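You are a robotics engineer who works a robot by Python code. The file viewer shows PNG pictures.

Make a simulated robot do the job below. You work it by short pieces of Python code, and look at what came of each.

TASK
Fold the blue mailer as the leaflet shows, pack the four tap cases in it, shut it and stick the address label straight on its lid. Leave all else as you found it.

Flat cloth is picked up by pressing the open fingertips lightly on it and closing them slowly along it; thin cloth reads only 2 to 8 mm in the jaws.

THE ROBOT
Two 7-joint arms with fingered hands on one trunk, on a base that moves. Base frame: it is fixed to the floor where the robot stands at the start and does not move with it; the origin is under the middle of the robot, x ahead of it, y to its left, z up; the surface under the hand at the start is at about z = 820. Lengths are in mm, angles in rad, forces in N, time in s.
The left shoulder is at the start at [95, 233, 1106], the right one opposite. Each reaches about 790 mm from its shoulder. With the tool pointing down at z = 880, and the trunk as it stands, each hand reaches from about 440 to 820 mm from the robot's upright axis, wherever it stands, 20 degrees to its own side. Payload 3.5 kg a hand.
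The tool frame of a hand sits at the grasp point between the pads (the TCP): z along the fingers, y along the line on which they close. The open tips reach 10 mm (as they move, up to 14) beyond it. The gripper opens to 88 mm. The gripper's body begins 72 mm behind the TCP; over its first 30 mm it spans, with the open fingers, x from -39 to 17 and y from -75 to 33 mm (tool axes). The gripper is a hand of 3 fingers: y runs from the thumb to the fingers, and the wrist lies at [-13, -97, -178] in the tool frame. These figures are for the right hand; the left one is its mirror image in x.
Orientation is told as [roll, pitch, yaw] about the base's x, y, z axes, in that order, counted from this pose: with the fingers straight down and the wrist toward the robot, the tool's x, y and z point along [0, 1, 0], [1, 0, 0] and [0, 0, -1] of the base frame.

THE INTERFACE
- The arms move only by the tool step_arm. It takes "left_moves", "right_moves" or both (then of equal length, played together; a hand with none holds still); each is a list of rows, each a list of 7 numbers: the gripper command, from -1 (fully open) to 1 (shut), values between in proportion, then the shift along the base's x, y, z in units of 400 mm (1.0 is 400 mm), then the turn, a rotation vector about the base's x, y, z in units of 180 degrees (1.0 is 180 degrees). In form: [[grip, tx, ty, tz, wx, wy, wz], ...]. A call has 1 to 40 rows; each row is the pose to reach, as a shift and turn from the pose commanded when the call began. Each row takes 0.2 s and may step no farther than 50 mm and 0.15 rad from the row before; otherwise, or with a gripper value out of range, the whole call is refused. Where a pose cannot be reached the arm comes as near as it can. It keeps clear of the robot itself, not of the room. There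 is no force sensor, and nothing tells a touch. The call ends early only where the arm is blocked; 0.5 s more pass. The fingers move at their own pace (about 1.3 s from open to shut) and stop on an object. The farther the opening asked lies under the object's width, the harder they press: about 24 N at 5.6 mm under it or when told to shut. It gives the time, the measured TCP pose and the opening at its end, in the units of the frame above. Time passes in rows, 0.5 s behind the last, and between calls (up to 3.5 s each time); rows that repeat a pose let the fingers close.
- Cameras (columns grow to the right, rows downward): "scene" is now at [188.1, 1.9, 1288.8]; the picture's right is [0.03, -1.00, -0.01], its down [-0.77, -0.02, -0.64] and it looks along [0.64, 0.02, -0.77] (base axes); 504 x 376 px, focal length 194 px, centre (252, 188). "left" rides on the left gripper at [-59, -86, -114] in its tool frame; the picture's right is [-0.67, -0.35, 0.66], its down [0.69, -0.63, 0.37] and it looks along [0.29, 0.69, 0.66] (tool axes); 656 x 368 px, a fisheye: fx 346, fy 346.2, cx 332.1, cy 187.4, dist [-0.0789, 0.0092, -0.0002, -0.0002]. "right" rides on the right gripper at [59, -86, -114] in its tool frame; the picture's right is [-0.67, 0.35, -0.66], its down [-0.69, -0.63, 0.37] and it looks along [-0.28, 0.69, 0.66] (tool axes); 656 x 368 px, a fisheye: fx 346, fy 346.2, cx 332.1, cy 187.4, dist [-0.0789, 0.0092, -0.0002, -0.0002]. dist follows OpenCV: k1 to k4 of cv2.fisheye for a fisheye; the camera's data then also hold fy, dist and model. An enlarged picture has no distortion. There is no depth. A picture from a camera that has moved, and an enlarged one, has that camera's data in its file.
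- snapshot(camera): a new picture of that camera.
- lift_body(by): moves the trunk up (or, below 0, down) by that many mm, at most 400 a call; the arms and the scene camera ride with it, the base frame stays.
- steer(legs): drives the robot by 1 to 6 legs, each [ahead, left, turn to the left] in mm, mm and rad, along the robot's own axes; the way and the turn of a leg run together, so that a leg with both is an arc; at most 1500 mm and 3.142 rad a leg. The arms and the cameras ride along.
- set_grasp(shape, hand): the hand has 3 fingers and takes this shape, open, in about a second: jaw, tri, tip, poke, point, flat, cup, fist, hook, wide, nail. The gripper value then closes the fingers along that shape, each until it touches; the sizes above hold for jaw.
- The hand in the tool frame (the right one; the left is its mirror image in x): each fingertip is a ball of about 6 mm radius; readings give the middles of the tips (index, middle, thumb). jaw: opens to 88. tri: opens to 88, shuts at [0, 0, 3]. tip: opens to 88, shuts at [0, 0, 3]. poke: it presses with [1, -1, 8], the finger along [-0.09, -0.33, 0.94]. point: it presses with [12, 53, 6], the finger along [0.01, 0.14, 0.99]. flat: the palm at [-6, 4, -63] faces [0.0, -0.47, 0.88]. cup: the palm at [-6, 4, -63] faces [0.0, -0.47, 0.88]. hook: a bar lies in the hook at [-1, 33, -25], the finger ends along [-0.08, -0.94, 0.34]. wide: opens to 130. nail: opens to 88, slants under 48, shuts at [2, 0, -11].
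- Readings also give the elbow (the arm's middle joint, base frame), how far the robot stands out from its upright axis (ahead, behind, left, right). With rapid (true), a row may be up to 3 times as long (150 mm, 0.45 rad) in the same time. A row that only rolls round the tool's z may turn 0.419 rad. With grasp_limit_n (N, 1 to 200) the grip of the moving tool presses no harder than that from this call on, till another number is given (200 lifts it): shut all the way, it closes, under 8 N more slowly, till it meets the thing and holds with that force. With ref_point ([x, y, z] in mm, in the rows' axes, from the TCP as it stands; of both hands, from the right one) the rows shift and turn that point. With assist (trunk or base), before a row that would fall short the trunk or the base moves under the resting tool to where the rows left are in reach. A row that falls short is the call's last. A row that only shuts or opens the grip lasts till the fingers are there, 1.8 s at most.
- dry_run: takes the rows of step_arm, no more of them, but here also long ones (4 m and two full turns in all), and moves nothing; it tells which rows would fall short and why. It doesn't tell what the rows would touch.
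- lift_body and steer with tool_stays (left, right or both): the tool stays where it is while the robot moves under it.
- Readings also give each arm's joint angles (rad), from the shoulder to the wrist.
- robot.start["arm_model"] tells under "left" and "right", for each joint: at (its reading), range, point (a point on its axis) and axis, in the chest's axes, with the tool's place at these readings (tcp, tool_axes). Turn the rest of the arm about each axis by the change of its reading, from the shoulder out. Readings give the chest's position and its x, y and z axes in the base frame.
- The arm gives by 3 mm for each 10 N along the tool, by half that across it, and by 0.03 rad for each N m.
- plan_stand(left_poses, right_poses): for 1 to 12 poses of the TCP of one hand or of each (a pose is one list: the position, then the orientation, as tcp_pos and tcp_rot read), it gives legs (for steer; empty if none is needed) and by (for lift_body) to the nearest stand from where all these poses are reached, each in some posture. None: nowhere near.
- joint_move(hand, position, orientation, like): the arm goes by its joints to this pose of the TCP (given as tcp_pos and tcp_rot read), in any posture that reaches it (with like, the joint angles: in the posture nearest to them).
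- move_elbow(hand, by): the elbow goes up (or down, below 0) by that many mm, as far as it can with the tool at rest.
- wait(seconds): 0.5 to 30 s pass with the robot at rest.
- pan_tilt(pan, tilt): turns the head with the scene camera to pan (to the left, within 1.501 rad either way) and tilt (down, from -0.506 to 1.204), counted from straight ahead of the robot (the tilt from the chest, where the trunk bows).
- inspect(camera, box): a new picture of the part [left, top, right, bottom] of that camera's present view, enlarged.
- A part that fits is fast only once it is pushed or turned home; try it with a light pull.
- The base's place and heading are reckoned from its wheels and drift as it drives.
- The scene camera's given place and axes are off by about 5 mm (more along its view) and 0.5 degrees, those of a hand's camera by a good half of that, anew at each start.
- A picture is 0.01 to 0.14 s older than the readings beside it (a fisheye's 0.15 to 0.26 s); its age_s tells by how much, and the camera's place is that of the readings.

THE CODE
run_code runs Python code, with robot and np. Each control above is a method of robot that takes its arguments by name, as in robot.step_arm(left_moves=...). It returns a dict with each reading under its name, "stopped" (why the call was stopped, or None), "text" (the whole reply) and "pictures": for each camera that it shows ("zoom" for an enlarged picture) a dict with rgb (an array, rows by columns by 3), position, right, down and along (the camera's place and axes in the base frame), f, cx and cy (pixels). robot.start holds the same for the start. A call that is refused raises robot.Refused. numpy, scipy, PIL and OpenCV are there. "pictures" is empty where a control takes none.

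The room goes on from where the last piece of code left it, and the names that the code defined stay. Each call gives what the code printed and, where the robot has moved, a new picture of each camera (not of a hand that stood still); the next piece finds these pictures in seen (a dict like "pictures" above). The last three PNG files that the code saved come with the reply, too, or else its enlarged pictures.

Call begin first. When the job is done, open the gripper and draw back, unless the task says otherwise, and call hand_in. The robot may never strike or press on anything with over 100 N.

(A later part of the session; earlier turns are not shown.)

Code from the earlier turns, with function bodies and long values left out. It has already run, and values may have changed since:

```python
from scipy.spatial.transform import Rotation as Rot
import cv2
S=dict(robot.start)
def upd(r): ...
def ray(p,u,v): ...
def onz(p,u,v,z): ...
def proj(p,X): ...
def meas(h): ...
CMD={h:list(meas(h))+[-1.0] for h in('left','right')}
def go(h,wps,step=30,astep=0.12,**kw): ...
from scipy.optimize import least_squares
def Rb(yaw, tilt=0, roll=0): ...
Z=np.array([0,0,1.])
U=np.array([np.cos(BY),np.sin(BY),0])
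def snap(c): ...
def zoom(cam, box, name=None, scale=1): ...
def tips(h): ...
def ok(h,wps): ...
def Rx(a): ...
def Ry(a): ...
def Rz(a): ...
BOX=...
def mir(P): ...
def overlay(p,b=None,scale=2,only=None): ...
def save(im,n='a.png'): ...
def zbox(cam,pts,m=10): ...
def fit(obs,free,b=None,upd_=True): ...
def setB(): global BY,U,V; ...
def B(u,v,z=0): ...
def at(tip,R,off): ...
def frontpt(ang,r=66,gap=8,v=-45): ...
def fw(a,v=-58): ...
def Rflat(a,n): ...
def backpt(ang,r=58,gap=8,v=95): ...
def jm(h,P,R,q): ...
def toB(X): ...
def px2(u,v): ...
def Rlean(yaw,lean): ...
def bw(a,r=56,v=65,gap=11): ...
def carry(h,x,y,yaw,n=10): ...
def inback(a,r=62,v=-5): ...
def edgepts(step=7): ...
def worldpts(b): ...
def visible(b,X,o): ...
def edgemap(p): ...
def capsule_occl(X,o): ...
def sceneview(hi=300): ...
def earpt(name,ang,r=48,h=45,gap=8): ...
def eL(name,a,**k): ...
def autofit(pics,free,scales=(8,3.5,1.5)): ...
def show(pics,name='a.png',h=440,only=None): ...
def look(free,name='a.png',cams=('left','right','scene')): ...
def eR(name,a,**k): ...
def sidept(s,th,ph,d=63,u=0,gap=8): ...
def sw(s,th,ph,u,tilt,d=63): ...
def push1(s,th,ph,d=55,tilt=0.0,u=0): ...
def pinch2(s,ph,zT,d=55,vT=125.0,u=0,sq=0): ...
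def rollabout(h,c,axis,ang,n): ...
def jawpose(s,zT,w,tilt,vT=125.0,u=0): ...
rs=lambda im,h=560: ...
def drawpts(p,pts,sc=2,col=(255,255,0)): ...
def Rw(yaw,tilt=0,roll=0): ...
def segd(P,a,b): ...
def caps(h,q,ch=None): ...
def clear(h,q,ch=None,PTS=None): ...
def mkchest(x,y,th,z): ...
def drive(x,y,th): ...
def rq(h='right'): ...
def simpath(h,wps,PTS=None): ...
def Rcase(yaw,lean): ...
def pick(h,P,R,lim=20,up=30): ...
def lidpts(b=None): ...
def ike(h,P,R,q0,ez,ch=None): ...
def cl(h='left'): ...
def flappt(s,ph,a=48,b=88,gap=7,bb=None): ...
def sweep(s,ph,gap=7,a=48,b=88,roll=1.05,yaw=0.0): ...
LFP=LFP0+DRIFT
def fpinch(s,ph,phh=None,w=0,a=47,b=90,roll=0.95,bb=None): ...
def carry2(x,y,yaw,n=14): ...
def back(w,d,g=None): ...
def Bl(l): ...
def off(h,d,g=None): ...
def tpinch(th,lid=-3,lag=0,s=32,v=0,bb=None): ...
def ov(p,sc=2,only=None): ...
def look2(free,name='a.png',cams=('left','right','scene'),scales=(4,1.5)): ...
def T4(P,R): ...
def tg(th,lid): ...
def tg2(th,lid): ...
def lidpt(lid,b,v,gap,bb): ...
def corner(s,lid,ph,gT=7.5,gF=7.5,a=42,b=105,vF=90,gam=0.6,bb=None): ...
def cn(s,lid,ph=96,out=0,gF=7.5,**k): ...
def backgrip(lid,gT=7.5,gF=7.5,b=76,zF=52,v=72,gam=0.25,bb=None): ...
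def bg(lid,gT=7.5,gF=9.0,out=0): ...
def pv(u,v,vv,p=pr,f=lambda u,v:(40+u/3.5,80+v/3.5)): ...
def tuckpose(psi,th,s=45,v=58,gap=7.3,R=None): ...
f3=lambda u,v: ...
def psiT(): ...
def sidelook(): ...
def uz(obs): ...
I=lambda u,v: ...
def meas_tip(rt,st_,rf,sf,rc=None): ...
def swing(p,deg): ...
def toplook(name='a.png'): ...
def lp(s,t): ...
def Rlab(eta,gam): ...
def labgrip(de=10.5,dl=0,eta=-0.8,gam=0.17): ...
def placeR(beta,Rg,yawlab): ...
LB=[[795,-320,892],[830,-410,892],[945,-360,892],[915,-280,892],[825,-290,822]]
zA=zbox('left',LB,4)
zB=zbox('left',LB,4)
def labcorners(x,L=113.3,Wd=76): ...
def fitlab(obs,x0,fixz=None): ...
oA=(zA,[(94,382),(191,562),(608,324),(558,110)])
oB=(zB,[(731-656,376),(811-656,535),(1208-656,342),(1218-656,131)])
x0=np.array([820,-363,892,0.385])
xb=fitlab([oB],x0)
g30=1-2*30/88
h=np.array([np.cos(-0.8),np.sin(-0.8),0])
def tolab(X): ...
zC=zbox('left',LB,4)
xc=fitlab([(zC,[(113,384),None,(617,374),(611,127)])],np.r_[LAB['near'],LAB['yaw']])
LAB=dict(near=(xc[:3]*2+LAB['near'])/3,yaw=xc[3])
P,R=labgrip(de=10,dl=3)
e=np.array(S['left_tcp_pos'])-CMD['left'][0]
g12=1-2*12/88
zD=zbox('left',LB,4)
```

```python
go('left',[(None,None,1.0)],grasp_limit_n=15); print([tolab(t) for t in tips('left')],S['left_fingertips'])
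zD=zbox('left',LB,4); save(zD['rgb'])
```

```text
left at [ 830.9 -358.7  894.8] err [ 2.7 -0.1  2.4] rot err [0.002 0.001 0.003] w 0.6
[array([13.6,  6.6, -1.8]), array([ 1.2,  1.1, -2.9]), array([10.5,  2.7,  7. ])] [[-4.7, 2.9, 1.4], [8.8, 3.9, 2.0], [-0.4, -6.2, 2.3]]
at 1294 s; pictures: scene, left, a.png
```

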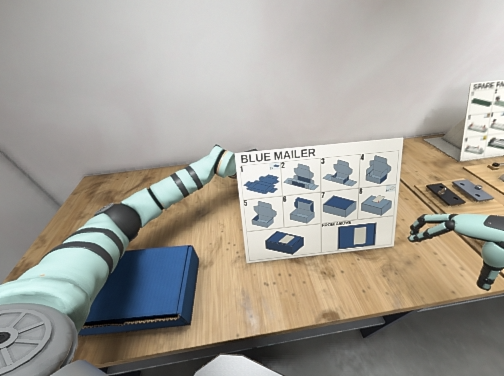

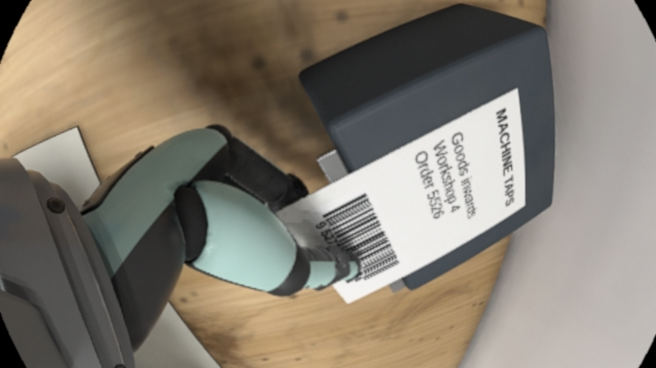

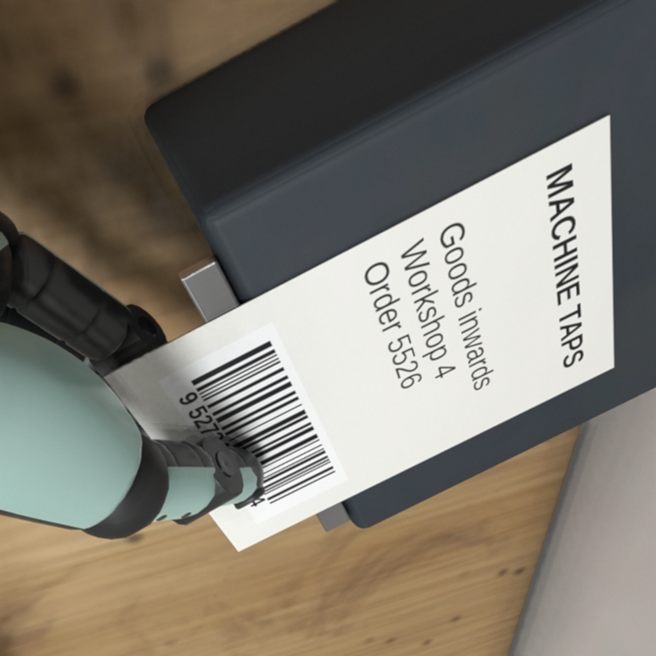

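```python
ev=np.array([np.cos(LAB['yaw']),np.sin(LAB['yaw']),0]); p,R,g=CMD['left']; PG=p.copy()
go('left',[(p-ev*4+Z*3,R,1.0),(p-ev*8+Z*8,R,1.0),(p-ev*10+Z*14,R,1.0)],step=3); print(S['left_fingertips'])
zD=zbox('left',LB,14); save(zD['rgb'])
```

```text
left at [ 820.2 -362.   905.8] err [ 1.2  0.4 -0.6] rot err [0.003 0.003 0.004] w 0.6
[[-6.0, 2.6, 2.4], [8.0, 4.0, 2.3], [-0.9, -6.0, 1.5]]
at 1296 s; pictures: scene, left, a.png
```

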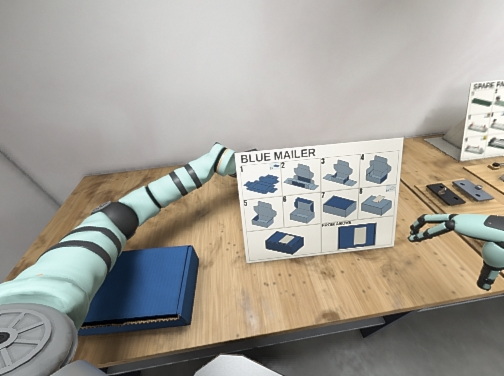

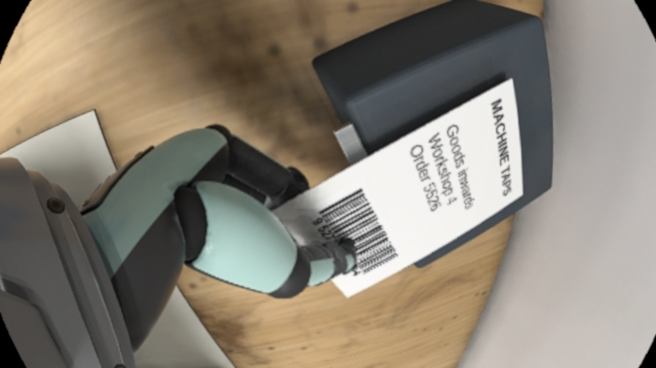

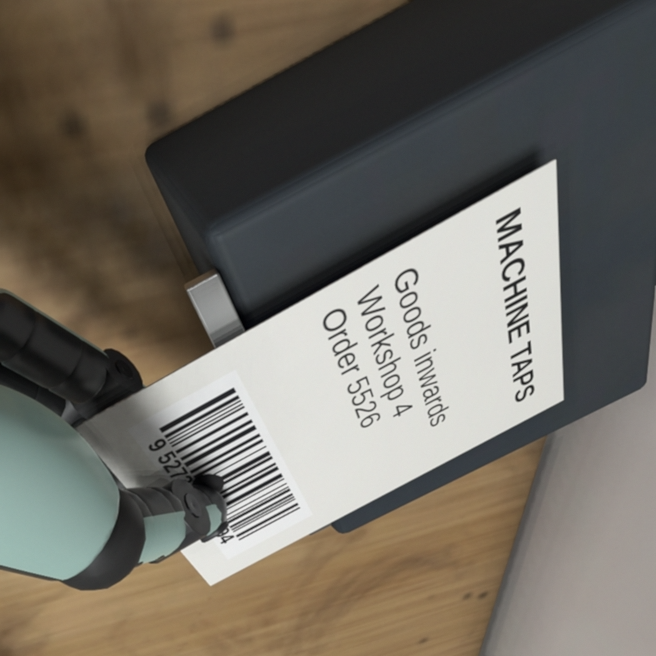

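```python
p,R,g=CMD['left']
w=[(p+Z*15-h*20,R,1.0),(p+Z*45-h*110,R,1.0),(np.array([680,-140,1000.]),R,1.0)]
simpath('left',w); assert ok('left',w); go('left',w,step=18); cl('left')
drive(20,-300,0.0)
print(S['left_tcp_pos'],S['left_elbow'],S['right_tcp_pos'])
x0,y0,t0=S['robot x, y, heading']; p,R,g=CMD['left']
Rt=Rz(-0.6)@R
w=[(np.array([x0+500,y0+150,1010.]),Rt,1.0)]; assert ok('left',w); go('left',w,step=18); cl('left')
drive(-96,-100,0.0)
upd(robot.pan_tilt(pan=0.08,tilt=0.7))
print(S['left_tcp_pos'],S['left_elbow'],S['right_tcp_pos'],S['left_fingertips'])
```

```text
sim [ 0.29  2.14 -0.51  2.19 -1.39  0.26  0.02] 0.0 {'up': 257, 'fore': 26, 'wr': 28, 'cam': 105, 'hand': 77, 'fing': 97, 'th': 88}
left at [ 679.5 -139.2  999.8] err [-0.5  0.8 -0.2] rot err [0.001 0.002 0.004] w 1.1
[-0.17  1.48  0.36  2.17 -2.    1.06 -0.13] elb [361.9, 176.9, 1107.9] d 325 leaf [374, 242, 198, 251, 192, 177, 151] lid [156, 161, 133, 190, 115, 125, 167]
base [22.6, -301.6, -0.001] None
[496.1, 76.4, 1000.3] [79.8, 244.6, 1105.8] [425.5, -500.8, 1029.7]
left at [ 522.2 -150.9 1008.3] err [-0.4  0.7 -1.7] rot err [-0.002 -0.001  0.002] w 0.5
[ 0.85  1.23 -0.51  2.14 -2.01  1.25 -0.35] elb [246.2, 192.5, 1072.0] d 332 leaf [499, 310, 243, 273, 210, 155, 161] lid [180, 150, 122, 171, 72, 41, 137]
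base [-96.9, -99.4, -0.005] None
[406.1, 46.8, 1009.4] [133.7, 388.1, 1071.8] [308.8, -301.9, 1029.6] [[-4.0, 3.1, 1.6], [9.0, 3.5, 2.0], [0.3, -5.3, 2.2]]
at 1311 s; pictures: scene, right, left
```

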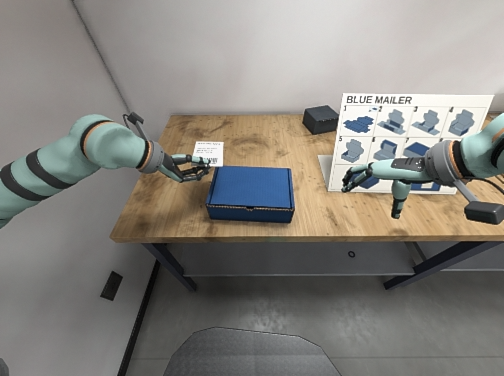

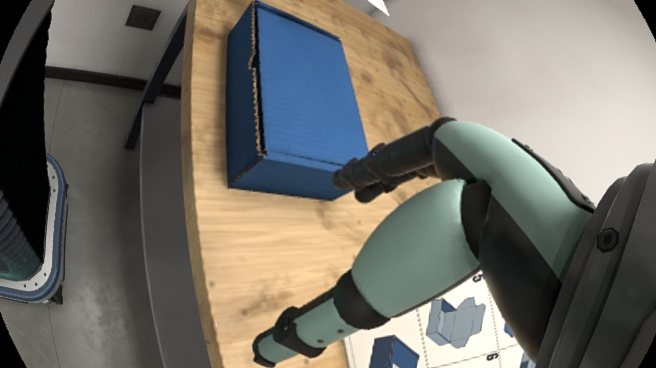

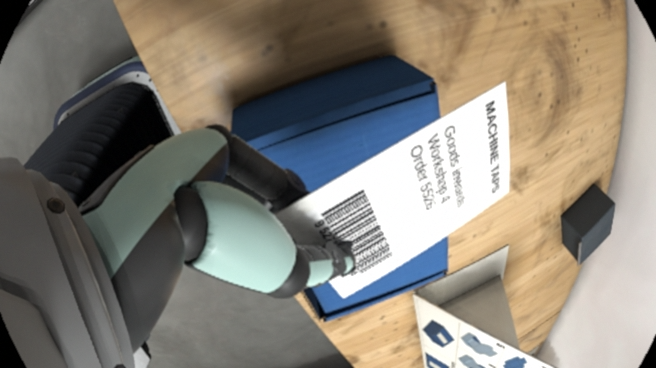

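```python
BOX.update(lid=93,tuck=85,front=85)
ps=snap('scene'); pl=snap('left'); pr=snap('right')
save(rs(ps['rgb'],752),'a.png'); save(rs(pl['rgb'],736),'b.png'); save(rs(pr['rgb'],736),'c.png')
print(meas('left'),meas('right'))
```

```text
(array([ 406.1,   46.8, 1009.4]), array([[-0.84226391, -0.09489837,  0.53064659],
       [-0.5390636 ,  0.14573312, -0.8295615 ],
       [ 0.00139125, -0.98476198, -0.17390201]])) (array([ 308.8, -301.9, 1029.6]), array([[-7.78956094e-01,  6.27077982e-01,  7.78956354e-04],
       [ 6.27077669e-01,  7.78956484e-01, -6.27077878e-04],
       [-9.99999833e-04,  0.00000000e+00, -9.99999500e-01]]))
at 1311 s; pictures: a.png, b.png, c.png
```

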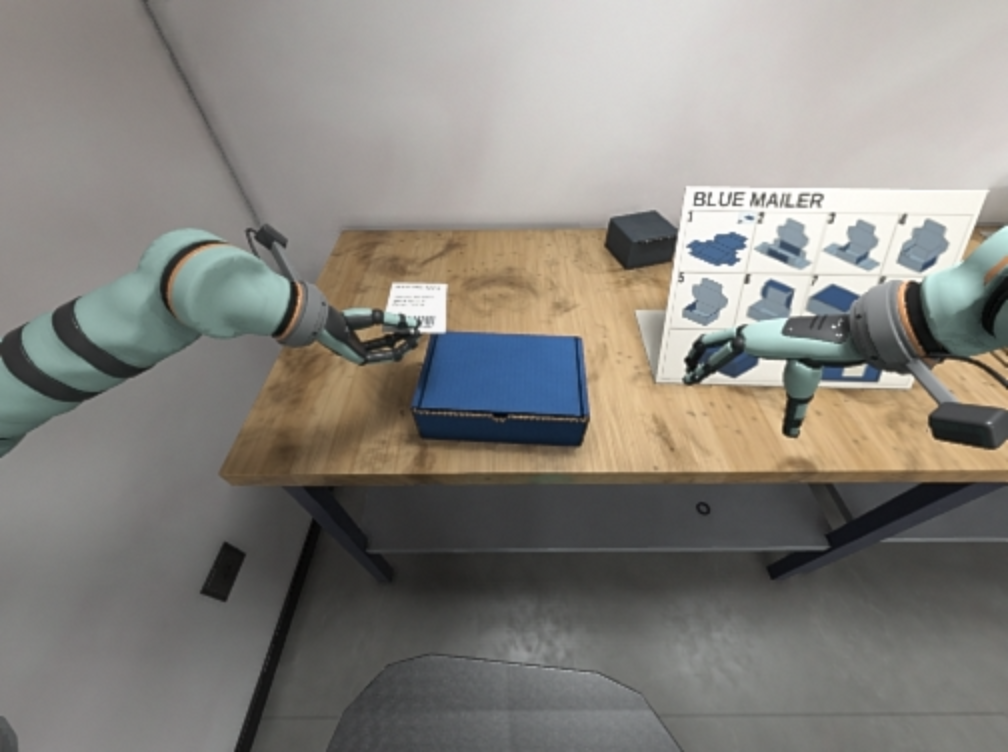

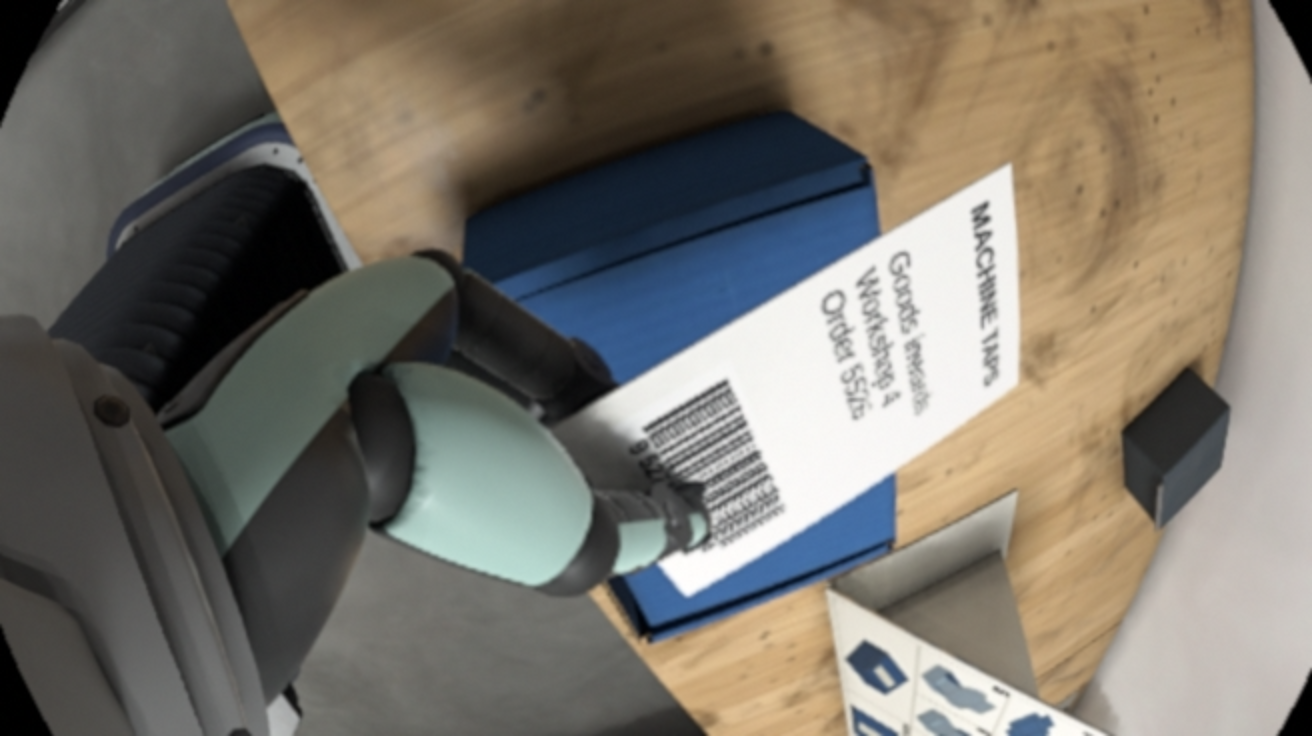

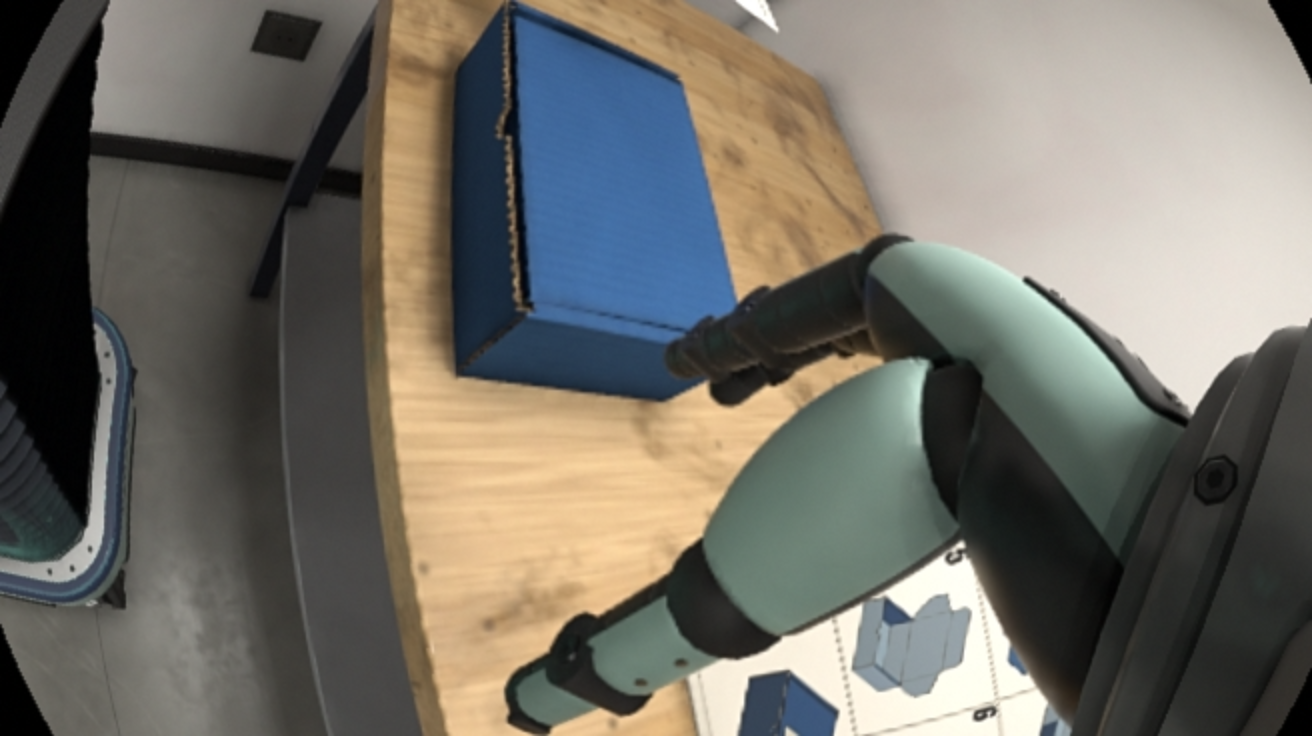

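```python
zb=zoom('scene',[200,158,302,230]); zl=zoom('scene',[180,132,240,177])
print(zb['rgb'].shape, zl['rgb'].shape)
g=lambda im: np.clip((im/255.)**0.7*255,0,255).astype(np.uint8)
save(rs(g(zb['rgb']),zb['rgb'].shape[0]*2),'a.png'); save(rs(zl['rgb'],zl['rgb'].shape[0]*2),'b.png')
```

```text
(376, 504, 3) (376, 504, 3)
at 1311 s; pictures: a.png, b.png
```

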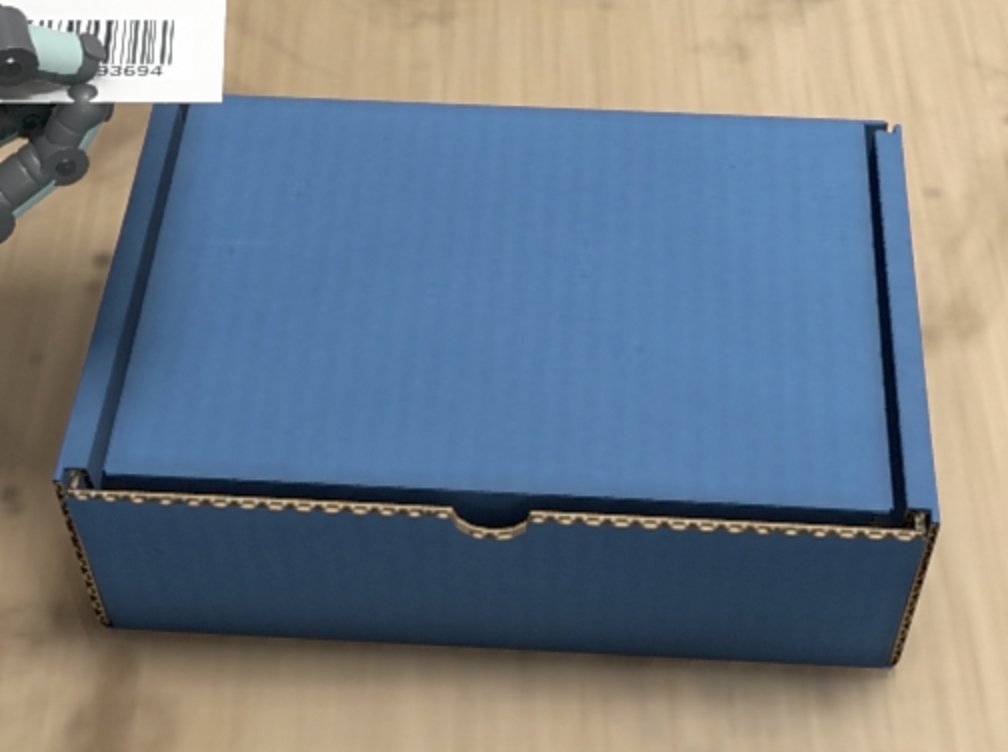

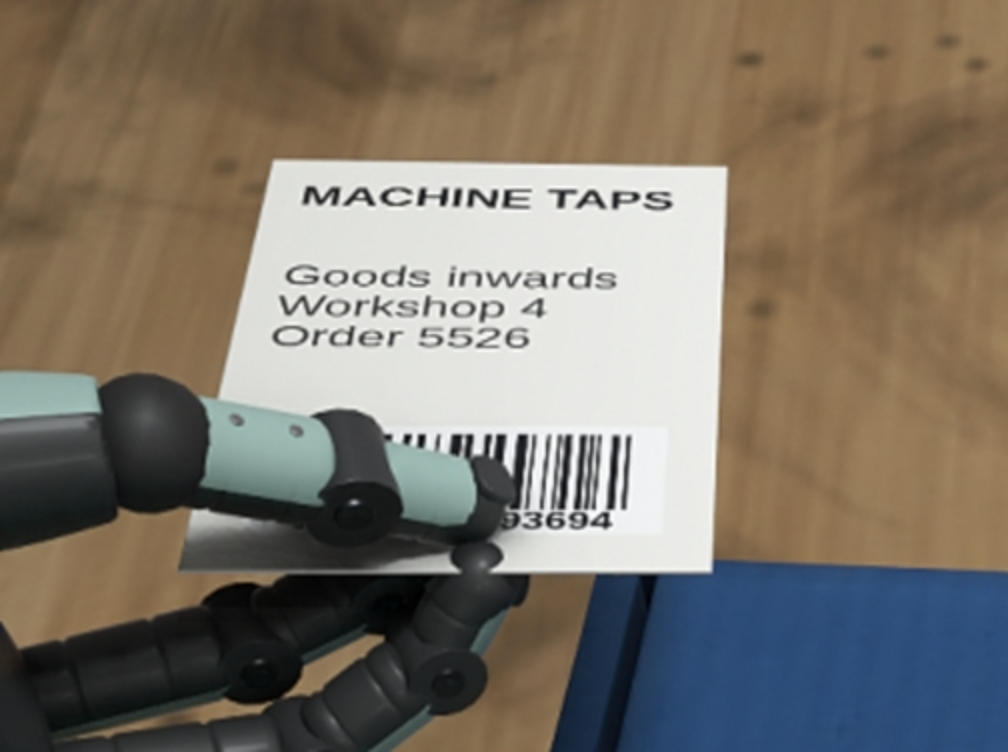

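```python
h=lambda *a: tuple(np.array(a)/2.-0.25)
xl=fitlab([(zl,[h(179,571),h(713,573),h(728,167),h(273,159)]),(pl,[None,h(687,596),h(1018,384),h(1011,163)])],[400,45,1009,0.18,0.1,0])
xl2=fitlab([(zl,[h(179,571),h(713,573),h(728,167),h(273,159)])],xl)
xl3=fitlab([(pl,[None,h(687,596),h(1018,384),h(1011,163)]),(zl,[h(179,571),None,None,None]),(pr,[None,None,h(778,31),None])],xl)
print(np.round(labcorners(xl),1)); print(np.round(tips('left'),1), S['left_width'])
for nm,uv,z in [('FL bottom',h(106,627),821.5),('FR bottom',h(892,666),821.5),('side top FL',h(54,480),902.5),('side top FR',h(939,523),902.5),('side top BR',h(901,126),902.5),('lid FL',h(105,474),896.5),('lid FR',h(892,511),896.5),('lid BR',h(864,122),902.5),('back edge L',h(224,96),902.5)]:
    print(nm,np.round(onz(zb,*uv,z),1))
for nm,uv,z in [('FR bottom',h(457,375),821.5),('BR bottom',h(664,400),821.5),('FL bottom',h(456,72),821.5),('side top FR',h(531,313),902.5),('lid BL',h(679,79),902.5)]:
    print('r',nm,np.round(onz(pr,*uv,z),1))
for nm,uv,z in [('FL bottom',h(467,217),821.5),('BL bottom',h(787,110),821.5),('top BL',h(866,157),902.5),('top BR',h(894,548),902.5),('top FR',h(648,641),902.5)]:
    print('l',nm,np.round(onz(pl,*uv,z),1))
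```

```text
[3.99242e+02 4.28760e+01 1.01029e+03 1.69000e-01 1.03000e-01 8.60000e-02] rms 0.38
[4.056750e+02 4.535700e+01 1.004596e+03 1.690000e-01 9.400000e-02
 8.700000e-02] rms 0.0
[3.978930e+02 4.144900e+01 1.010773e+03 1.930000e-01 9.200000e-02
 1.190000e-01] rms 0.41
[[ 393.2   80.3 1013.6]
 [ 405.3    5.5 1007. ]
 [ 516.4   24.5  995.4]
 [ 504.3   99.2 1001.9]]
[[ 410.    48.1 1006.1]
 [ 399.2   40.8 1005.6]
 [ 407.5   44.  1014.2]] 0.5
FL bottom [366.8  58.2 821.5]
FR bottom [ 371.8 -180.1  821.5]
side top FL [363.9  58.  902.5]
side top FR [ 368.2 -180.9  902.5]
side top BR [ 520.1 -178.1  902.5]
lid FL [371.1  46.6 896.5]
lid FR [ 375.4 -169.6  896.5]
lid BR [ 521.1 -166.5  902.5]
back edge L [517.9  39.1 902.5]
r FR bottom [ 369.2 -182.6  821.5]
r BR bottom [ 522.7 -178.1  821.5]
r FL bottom [363.7  57.9 821.5]
r side top FR [ 368.3 -184.   902.5]
r lid BL [512.7  52.7 902.5]
l FL bottom [364.9  57.5 821.5]
l BL bottom [519.1  60.8 821.5]
l top BL [516.3  63.3 902.5]
l top BR [ 523.5 -175.3  902.5]
l top FR [ 371.5 -174.9  902.5]
at 1311 s; pictures: none, as the robot has not moved
```

```python
BOX.update(x=444.3,y=-60.0,yaw=0.021); setB()
P,R=meas('left'); RL=Rz(xl[3])@Ry(xl[4])@Rx(xl[5])
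LT={'p':R.T@(xl[:3]-P),'R':R.T@RL}; print(LT)
RP=Rb(0.8,0.2)
print(ok('right',[(B(40,-70,190),RP,1.0),(B(48,-19,90),RP,1.0)]))
print(rq('right'),rq('left'))
```

```text
{'p': array([ 7.89265787, -0.79764804, -0.53898407]), 'R': array([[-0.91625471, -0.39617374, -0.05936055],
       [ 0.03261185,  0.07392141, -0.9967307 ],
       [ 0.39926654, -0.91519506, -0.05481088]])}
True
[ 0.977  1.518 -0.492  2.309  2.04  -1.3    0.548] [ 0.846  1.225 -0.508  2.145 -2.014  1.25  -0.354]
at 1311 s; pictures: scene
```

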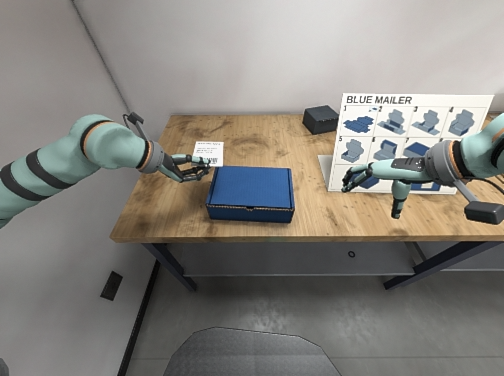

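```python
print(np.round(LFP.min(0)),np.round(LFP.max(0)))
wps=[(CMD['right'][0],CMD['right'][1],1.0),(B(-20,-110,190),RP,1.0)]
simpath('right',wps); simpath('right',wps+[(B(48,-19,90),RP,1.0)])
print(Rot.from_matrix(RP@CMD['right'][1].T).as_rotvec())
```

```text
[ 500. -721.  825.] [ 696. -307. 1082.]
sim [ 1.31  1.03 -0.9   1.98  1.53 -1.15  0.76] 0.0 {'up': 337, 'fore': 256, 'wr': 216, 'cam': 281, 'hand': 209, 'fing': 196, 'th': 190}
sim [ 1.25  0.58 -0.95  1.53  1.25 -1.06  0.61] 0.0 {'up': 262, 'fore': 181, 'wr': 179, 'cam': 237, 'hand': 202, 'fing': 196, 'th': 178}
[ 0.1518615  -0.13021621 -0.07165979]
at 1311 s; pictures: none, as the robot has not moved
```

```python
go('right',wps,step=35)
ps=snap('scene'); pr=snap('right')
save(rs(ps['rgb'],752),'a.png'); save(rs(pr['rgb'],736),'b.png')
```

```text
right at [ 424.3 -170.1 1014. ] err [-2.3  0.3  1.5] rot err [-0.002  0.003  0.007] w 1.5
at 1317 s; pictures: scene, right, a.png, b.png
```

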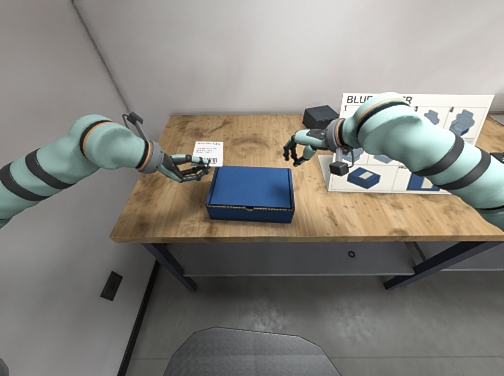

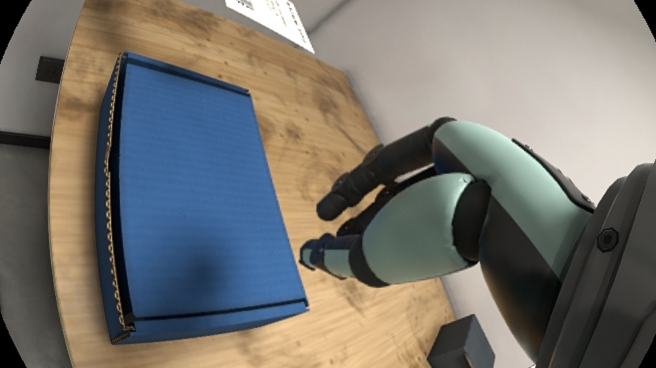

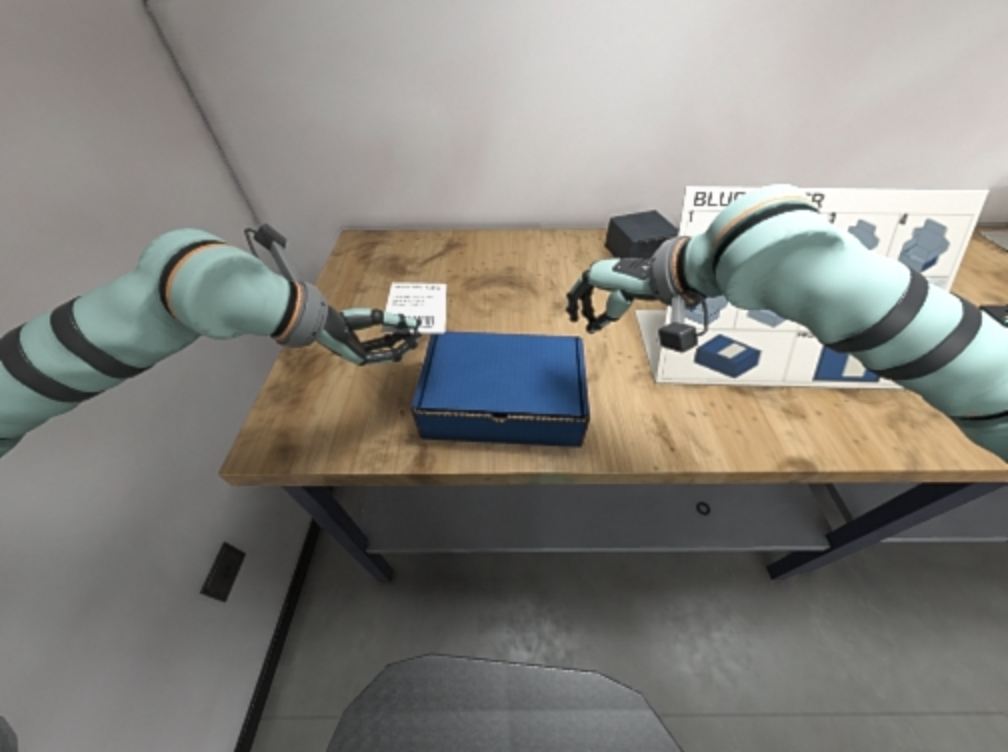

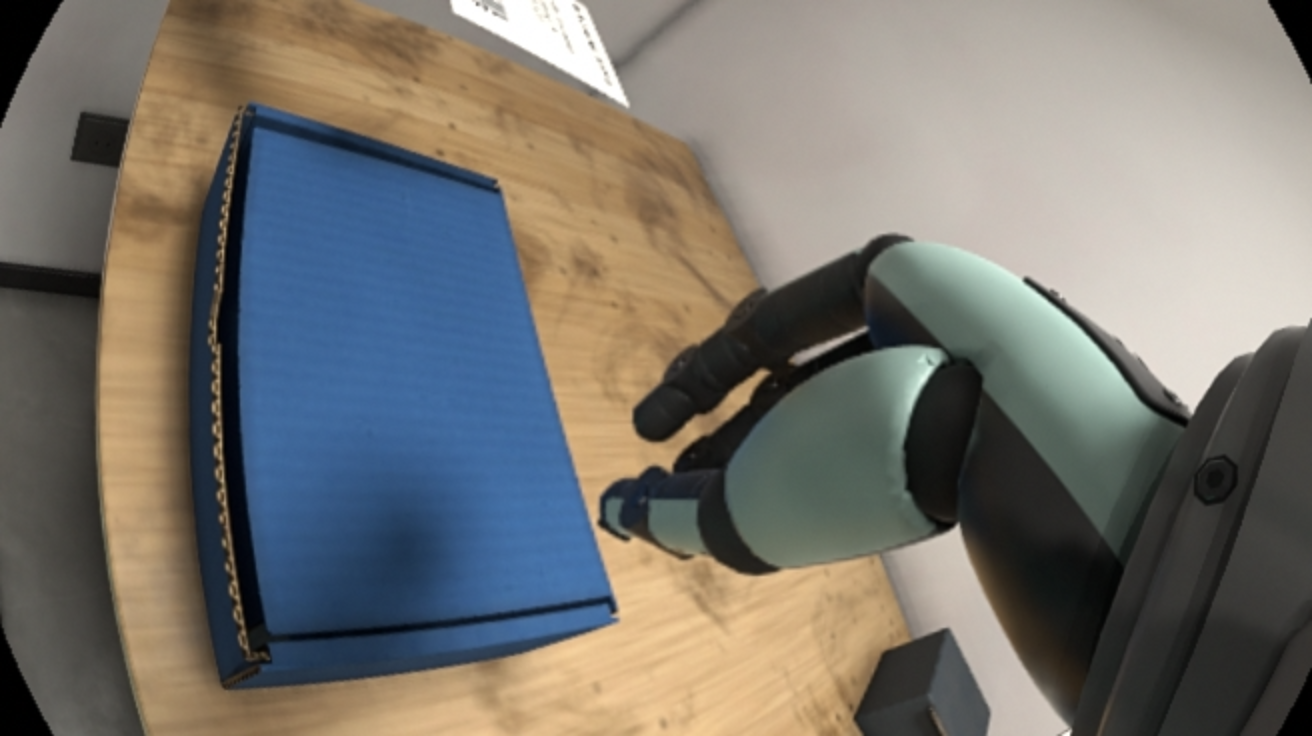

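```python
zh=zoom('scene',[150,135,230,195]); save(rs(g(zh['rgb']),752),'a.png')
P,R=meas('left')
im=rs(g(zh['rgb']),752).copy()
for y in range(0,61,10):
    pts=np.array([P+R@np.array([-5,y,z]) for z in (-110,10)]); uv=(proj(zh,pts)*2+0.5).astype(int); cv2.line(im,tuple(uv[0]),tuple(uv[1]),(255,0,0),1); cv2.putText(im,str(y),tuple(uv[1]),0,0.5,(255,255,0),1)
for z in range(-100,11,20):
    pts=np.array([P+R@np.array([-5,y,z]) for y in (0,60)]); uv=(proj(zh,pts)*2+0.5).astype(int); cv2.line(im,tuple(uv[0]),tuple(uv[1]),(255,0,0),1); cv2.putText(im,str(z),tuple(uv[1]),0,0.5,(255,255,0),1)
save(im,'a.png')
print(S['left_fingertips'])
zq=zoom('scene',[320,150,460,200]); save(rs(zq['rgb'],752),'b.png')
```

```text
[[-4.0, 3.1, 1.6], [9.0, 3.5, 2.0], [0.3, -5.3, 2.2]]
at 1317 s; pictures: a.png, b.png
```

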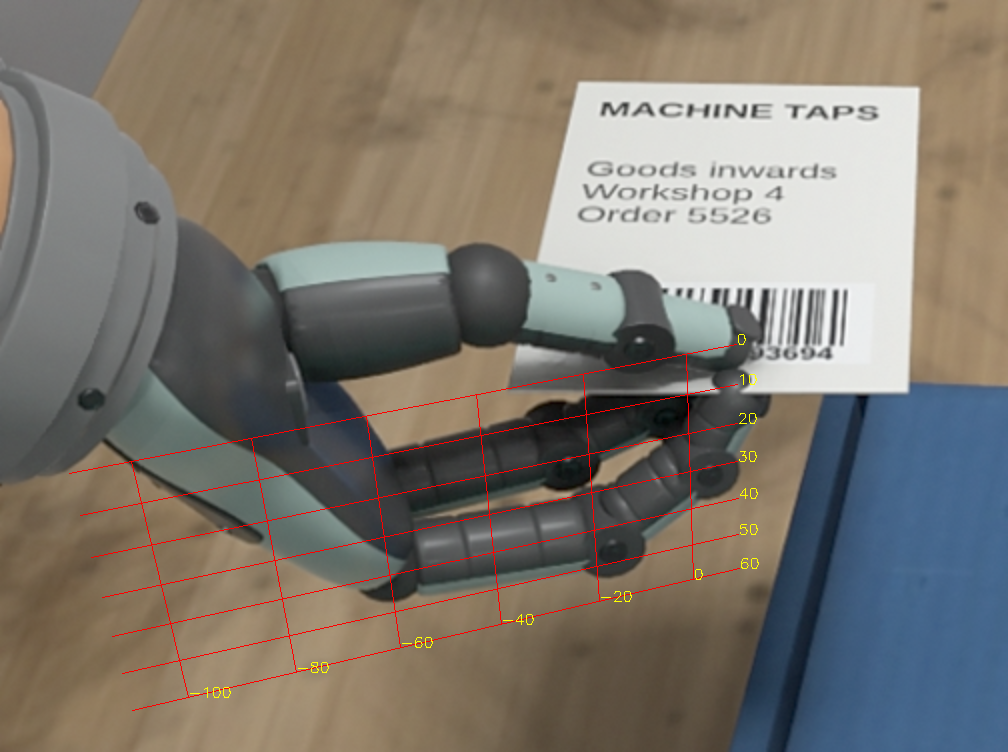

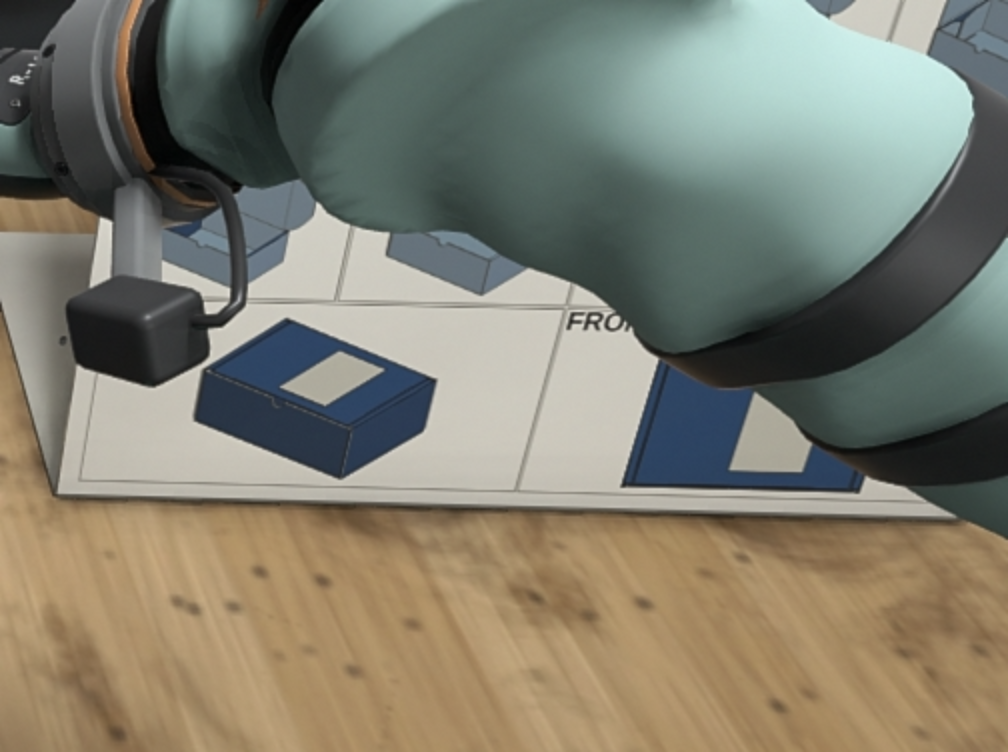

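```python
zlid=lambda u: 74+6*(u+73)/150.
HP=np.array([[x,y,z] for x in(-11,15) for y,z in[(33,-100),(33,-72),(36,-60),(35,-40),(34,-20),(23,0),(10,7)]],float)
def laypose(beta,roll=0,uf=57.6,v=-19,dz=0,dyaw=0):
    RLw=Rz(BOX['yaw']+dyaw)@Ry(beta)@Rx(roll)
    far=B(uf,v,zlid(uf)+dz+abs(np.sin(roll))*38*np.cos(beta))
    near=far-RLw[:,0]*113.3
    Rh=RLw@LT['R'].T; Ph=near-Rh@LT['p']
    return Ph,Rh
for beta in(0.2,0.26,0.3,0.35):
  for roll in (0,0.05,0.1):
    Ph,Rh=laypose(beta,roll); Q=np.array([toB(Ph+Rh@p) for p in HP]); i=np.argmin(Q[:,2])
    print(beta,roll,toB(Ph),'lowest',Q[i],HP[i],'wrist',toB(Ph+Rh@np.array([13,-97,-178])))
Ph,Rh=laypose(0.3,0); print(np.array([toB(Ph+Rh@p) for p in HP]))
```

```text
0.2 0 [-46.2 -16.3  99.9] lowest [-49.4   8.9  67.8] [-11.  34. -20.] wrist [-109.6  134.3  220.6]
0.2 0.05 [-46.2 -16.3 101.9] lowest [-49.2  10.5  71. ] [-11.  34. -20.] wrist [-108.1  128.8  229.8]
0.2 0.1 [-46.1 -16.3 103.9] lowest [-48.9  12.   74.4] [-11.  34. -20.] wrist [-106.7  123.   238.8]
0.26 0 [-44.8 -16.3 106.1] lowest [-49.9   8.9  74.2] [-11.  34. -20.] wrist [-100.8  134.3  230.3]
0.26 0.05 [-44.7 -16.3 108.1] lowest [-49.6  10.5  77.4] [-11.  34. -20.] wrist [-98.9 128.8 239.5]
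0.26 0.1 [-44.7 -16.3 110. ] lowest [-49.2  12.   80.7] [-11.  34. -20.] wrist [-97.  123.  248.3]
0.3 0 [-43.6 -16.3 110.2] lowest [-50.    8.9  78.5] [-11.  34. -20.] wrist [-94.7 134.3 236.6]
0.3 0.05 [-43.6 -16.3 112.1] lowest [-49.6  10.5  81.7] [-11.  34. -20.] wrist [-92.5 128.8 245.6]
0.3 0.1 [-43.5 -16.3 114. ] lowest [-49.2  12.   84.9] [-11.  34. -20.] wrist [-90.3 123.  254.3]
0.35 0 [-41.9 -16.3 115.2] lowest [-49.9   8.9  83.9] [-11.  34. -20.] wrist [-86.6 134.3 244. ]
0.35 0.05 [-41.9 -16.3 117.1] lowest [-49.5  10.5  87. ] [-11.  34. -20.] wrist [-84.  128.8 252.8]
0.35 0.1 [-41.8 -16.3 119. ] lowest [-48.9  12.   90.2] [-11.  34. -20.] wrist [-81.6 123.  261.4]
[[ -79.    82.    93.1]
 [ -68.8   56.4   88.3]
 [ -65.2   45.6   83.4]
 [ -57.6   27.2   81. ]
 [ -50.     8.9   78.5]
 [ -39.8  -10.2   85.7]
 [ -33.9  -17.6   97. ]
 [-102.2   71.7   98.7]
 [ -92.    46.1   93.9]
 [ -88.4   35.3   89. ]
 [ -80.8   16.9   86.5]
 [ -73.3   -1.4   84.1]
 [ -63.1  -20.5   91.2]
 [ -57.1  -27.9  102.6]]
at 1317 s; pictures: none, as the robot has not moved
```

```python
BETA=0.33
Ph,Rh=laypose(BETA,0,dz=25); gl=CMD['left'][2]; print(gl)
wl=[(Ph+np.array([0,15,35]),Rh,gl),(Ph,Rh,gl)]
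P0,R0_=laypose(BETA,0)
print(ok('left',wl+[(P0,R0_,gl),(P0-U*35+Z*5,R0_,gl)]))
simpath('left',wl+[(P0,R0_,gl),(P0-U*35+Z*5,R0_,gl)])
```

```text
1.0
True
sim [ 1.38  1.1  -1.33  2.09 -1.78  0.73  0.01] 0.0 {'up': 673, 'fore': 402, 'wr': 337, 'cam': 358, 'hand': 306, 'fing': 250, 'th': 256}
at 1317 s; pictures: scene
```

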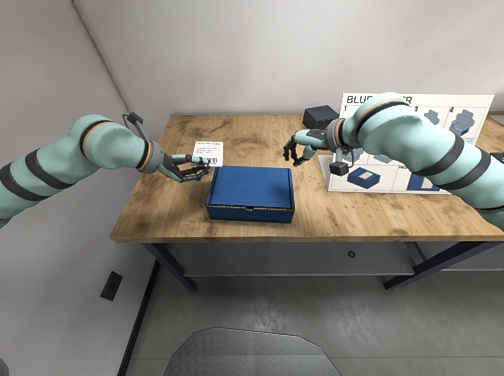

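```python
go('left',wl,step=18,astep=0.06)
def labpred():
    P,R=meas('left'); RLw=R@LT['R']; e=Rot.from_matrix(RLw).as_euler('ZYX'); return np.r_[P+R@LT['p'],e]
def views():
    C=labcorners(labpred())
    zs=zbox('scene',[B(-85,125,80),B(-85,-125,80),B(85,125,80),B(85,-125,80),B(-60,0,150)],3)
    zl=zbox('left',list(C)+[B(80,-125,80),B(80,30,80)],8)
    zr=zbox('right',list(C)+[B(80,-60,80),B(-80,-60,80),B(80,60,80)],8)
    for p,n in((zs,'a.png'),(zl,'b.png'),(zr,'c.png')): save(rs(g(p['rgb']),p['rgb'].shape[0]*2),n)
    for p in (zs,zl,zr): print(np.round(proj(p,C)*2+0.5).tolist())
    return zs,zl,zr
zs,zl,zr=views()
```

```text
left at [402.  -78.2 961. ] err [-0.  -1.   0.3] rot err [-0.001 -0.003  0.003] w 0.4
[[440.0, 338.0], [742.0, 349.0], [729.0, 162.0], [476.0, 154.0]]
[[127.0, 885.0], [370.0, 1203.0], [1039.0, 801.0], [1064.0, 336.0]]
[[626.0, 255.0], [725.0, 834.0], [1271.0, 1014.0], [1153.0, 614.0]]
at 1320 s; pictures: scene, left, a.png, b.png, c.png
```

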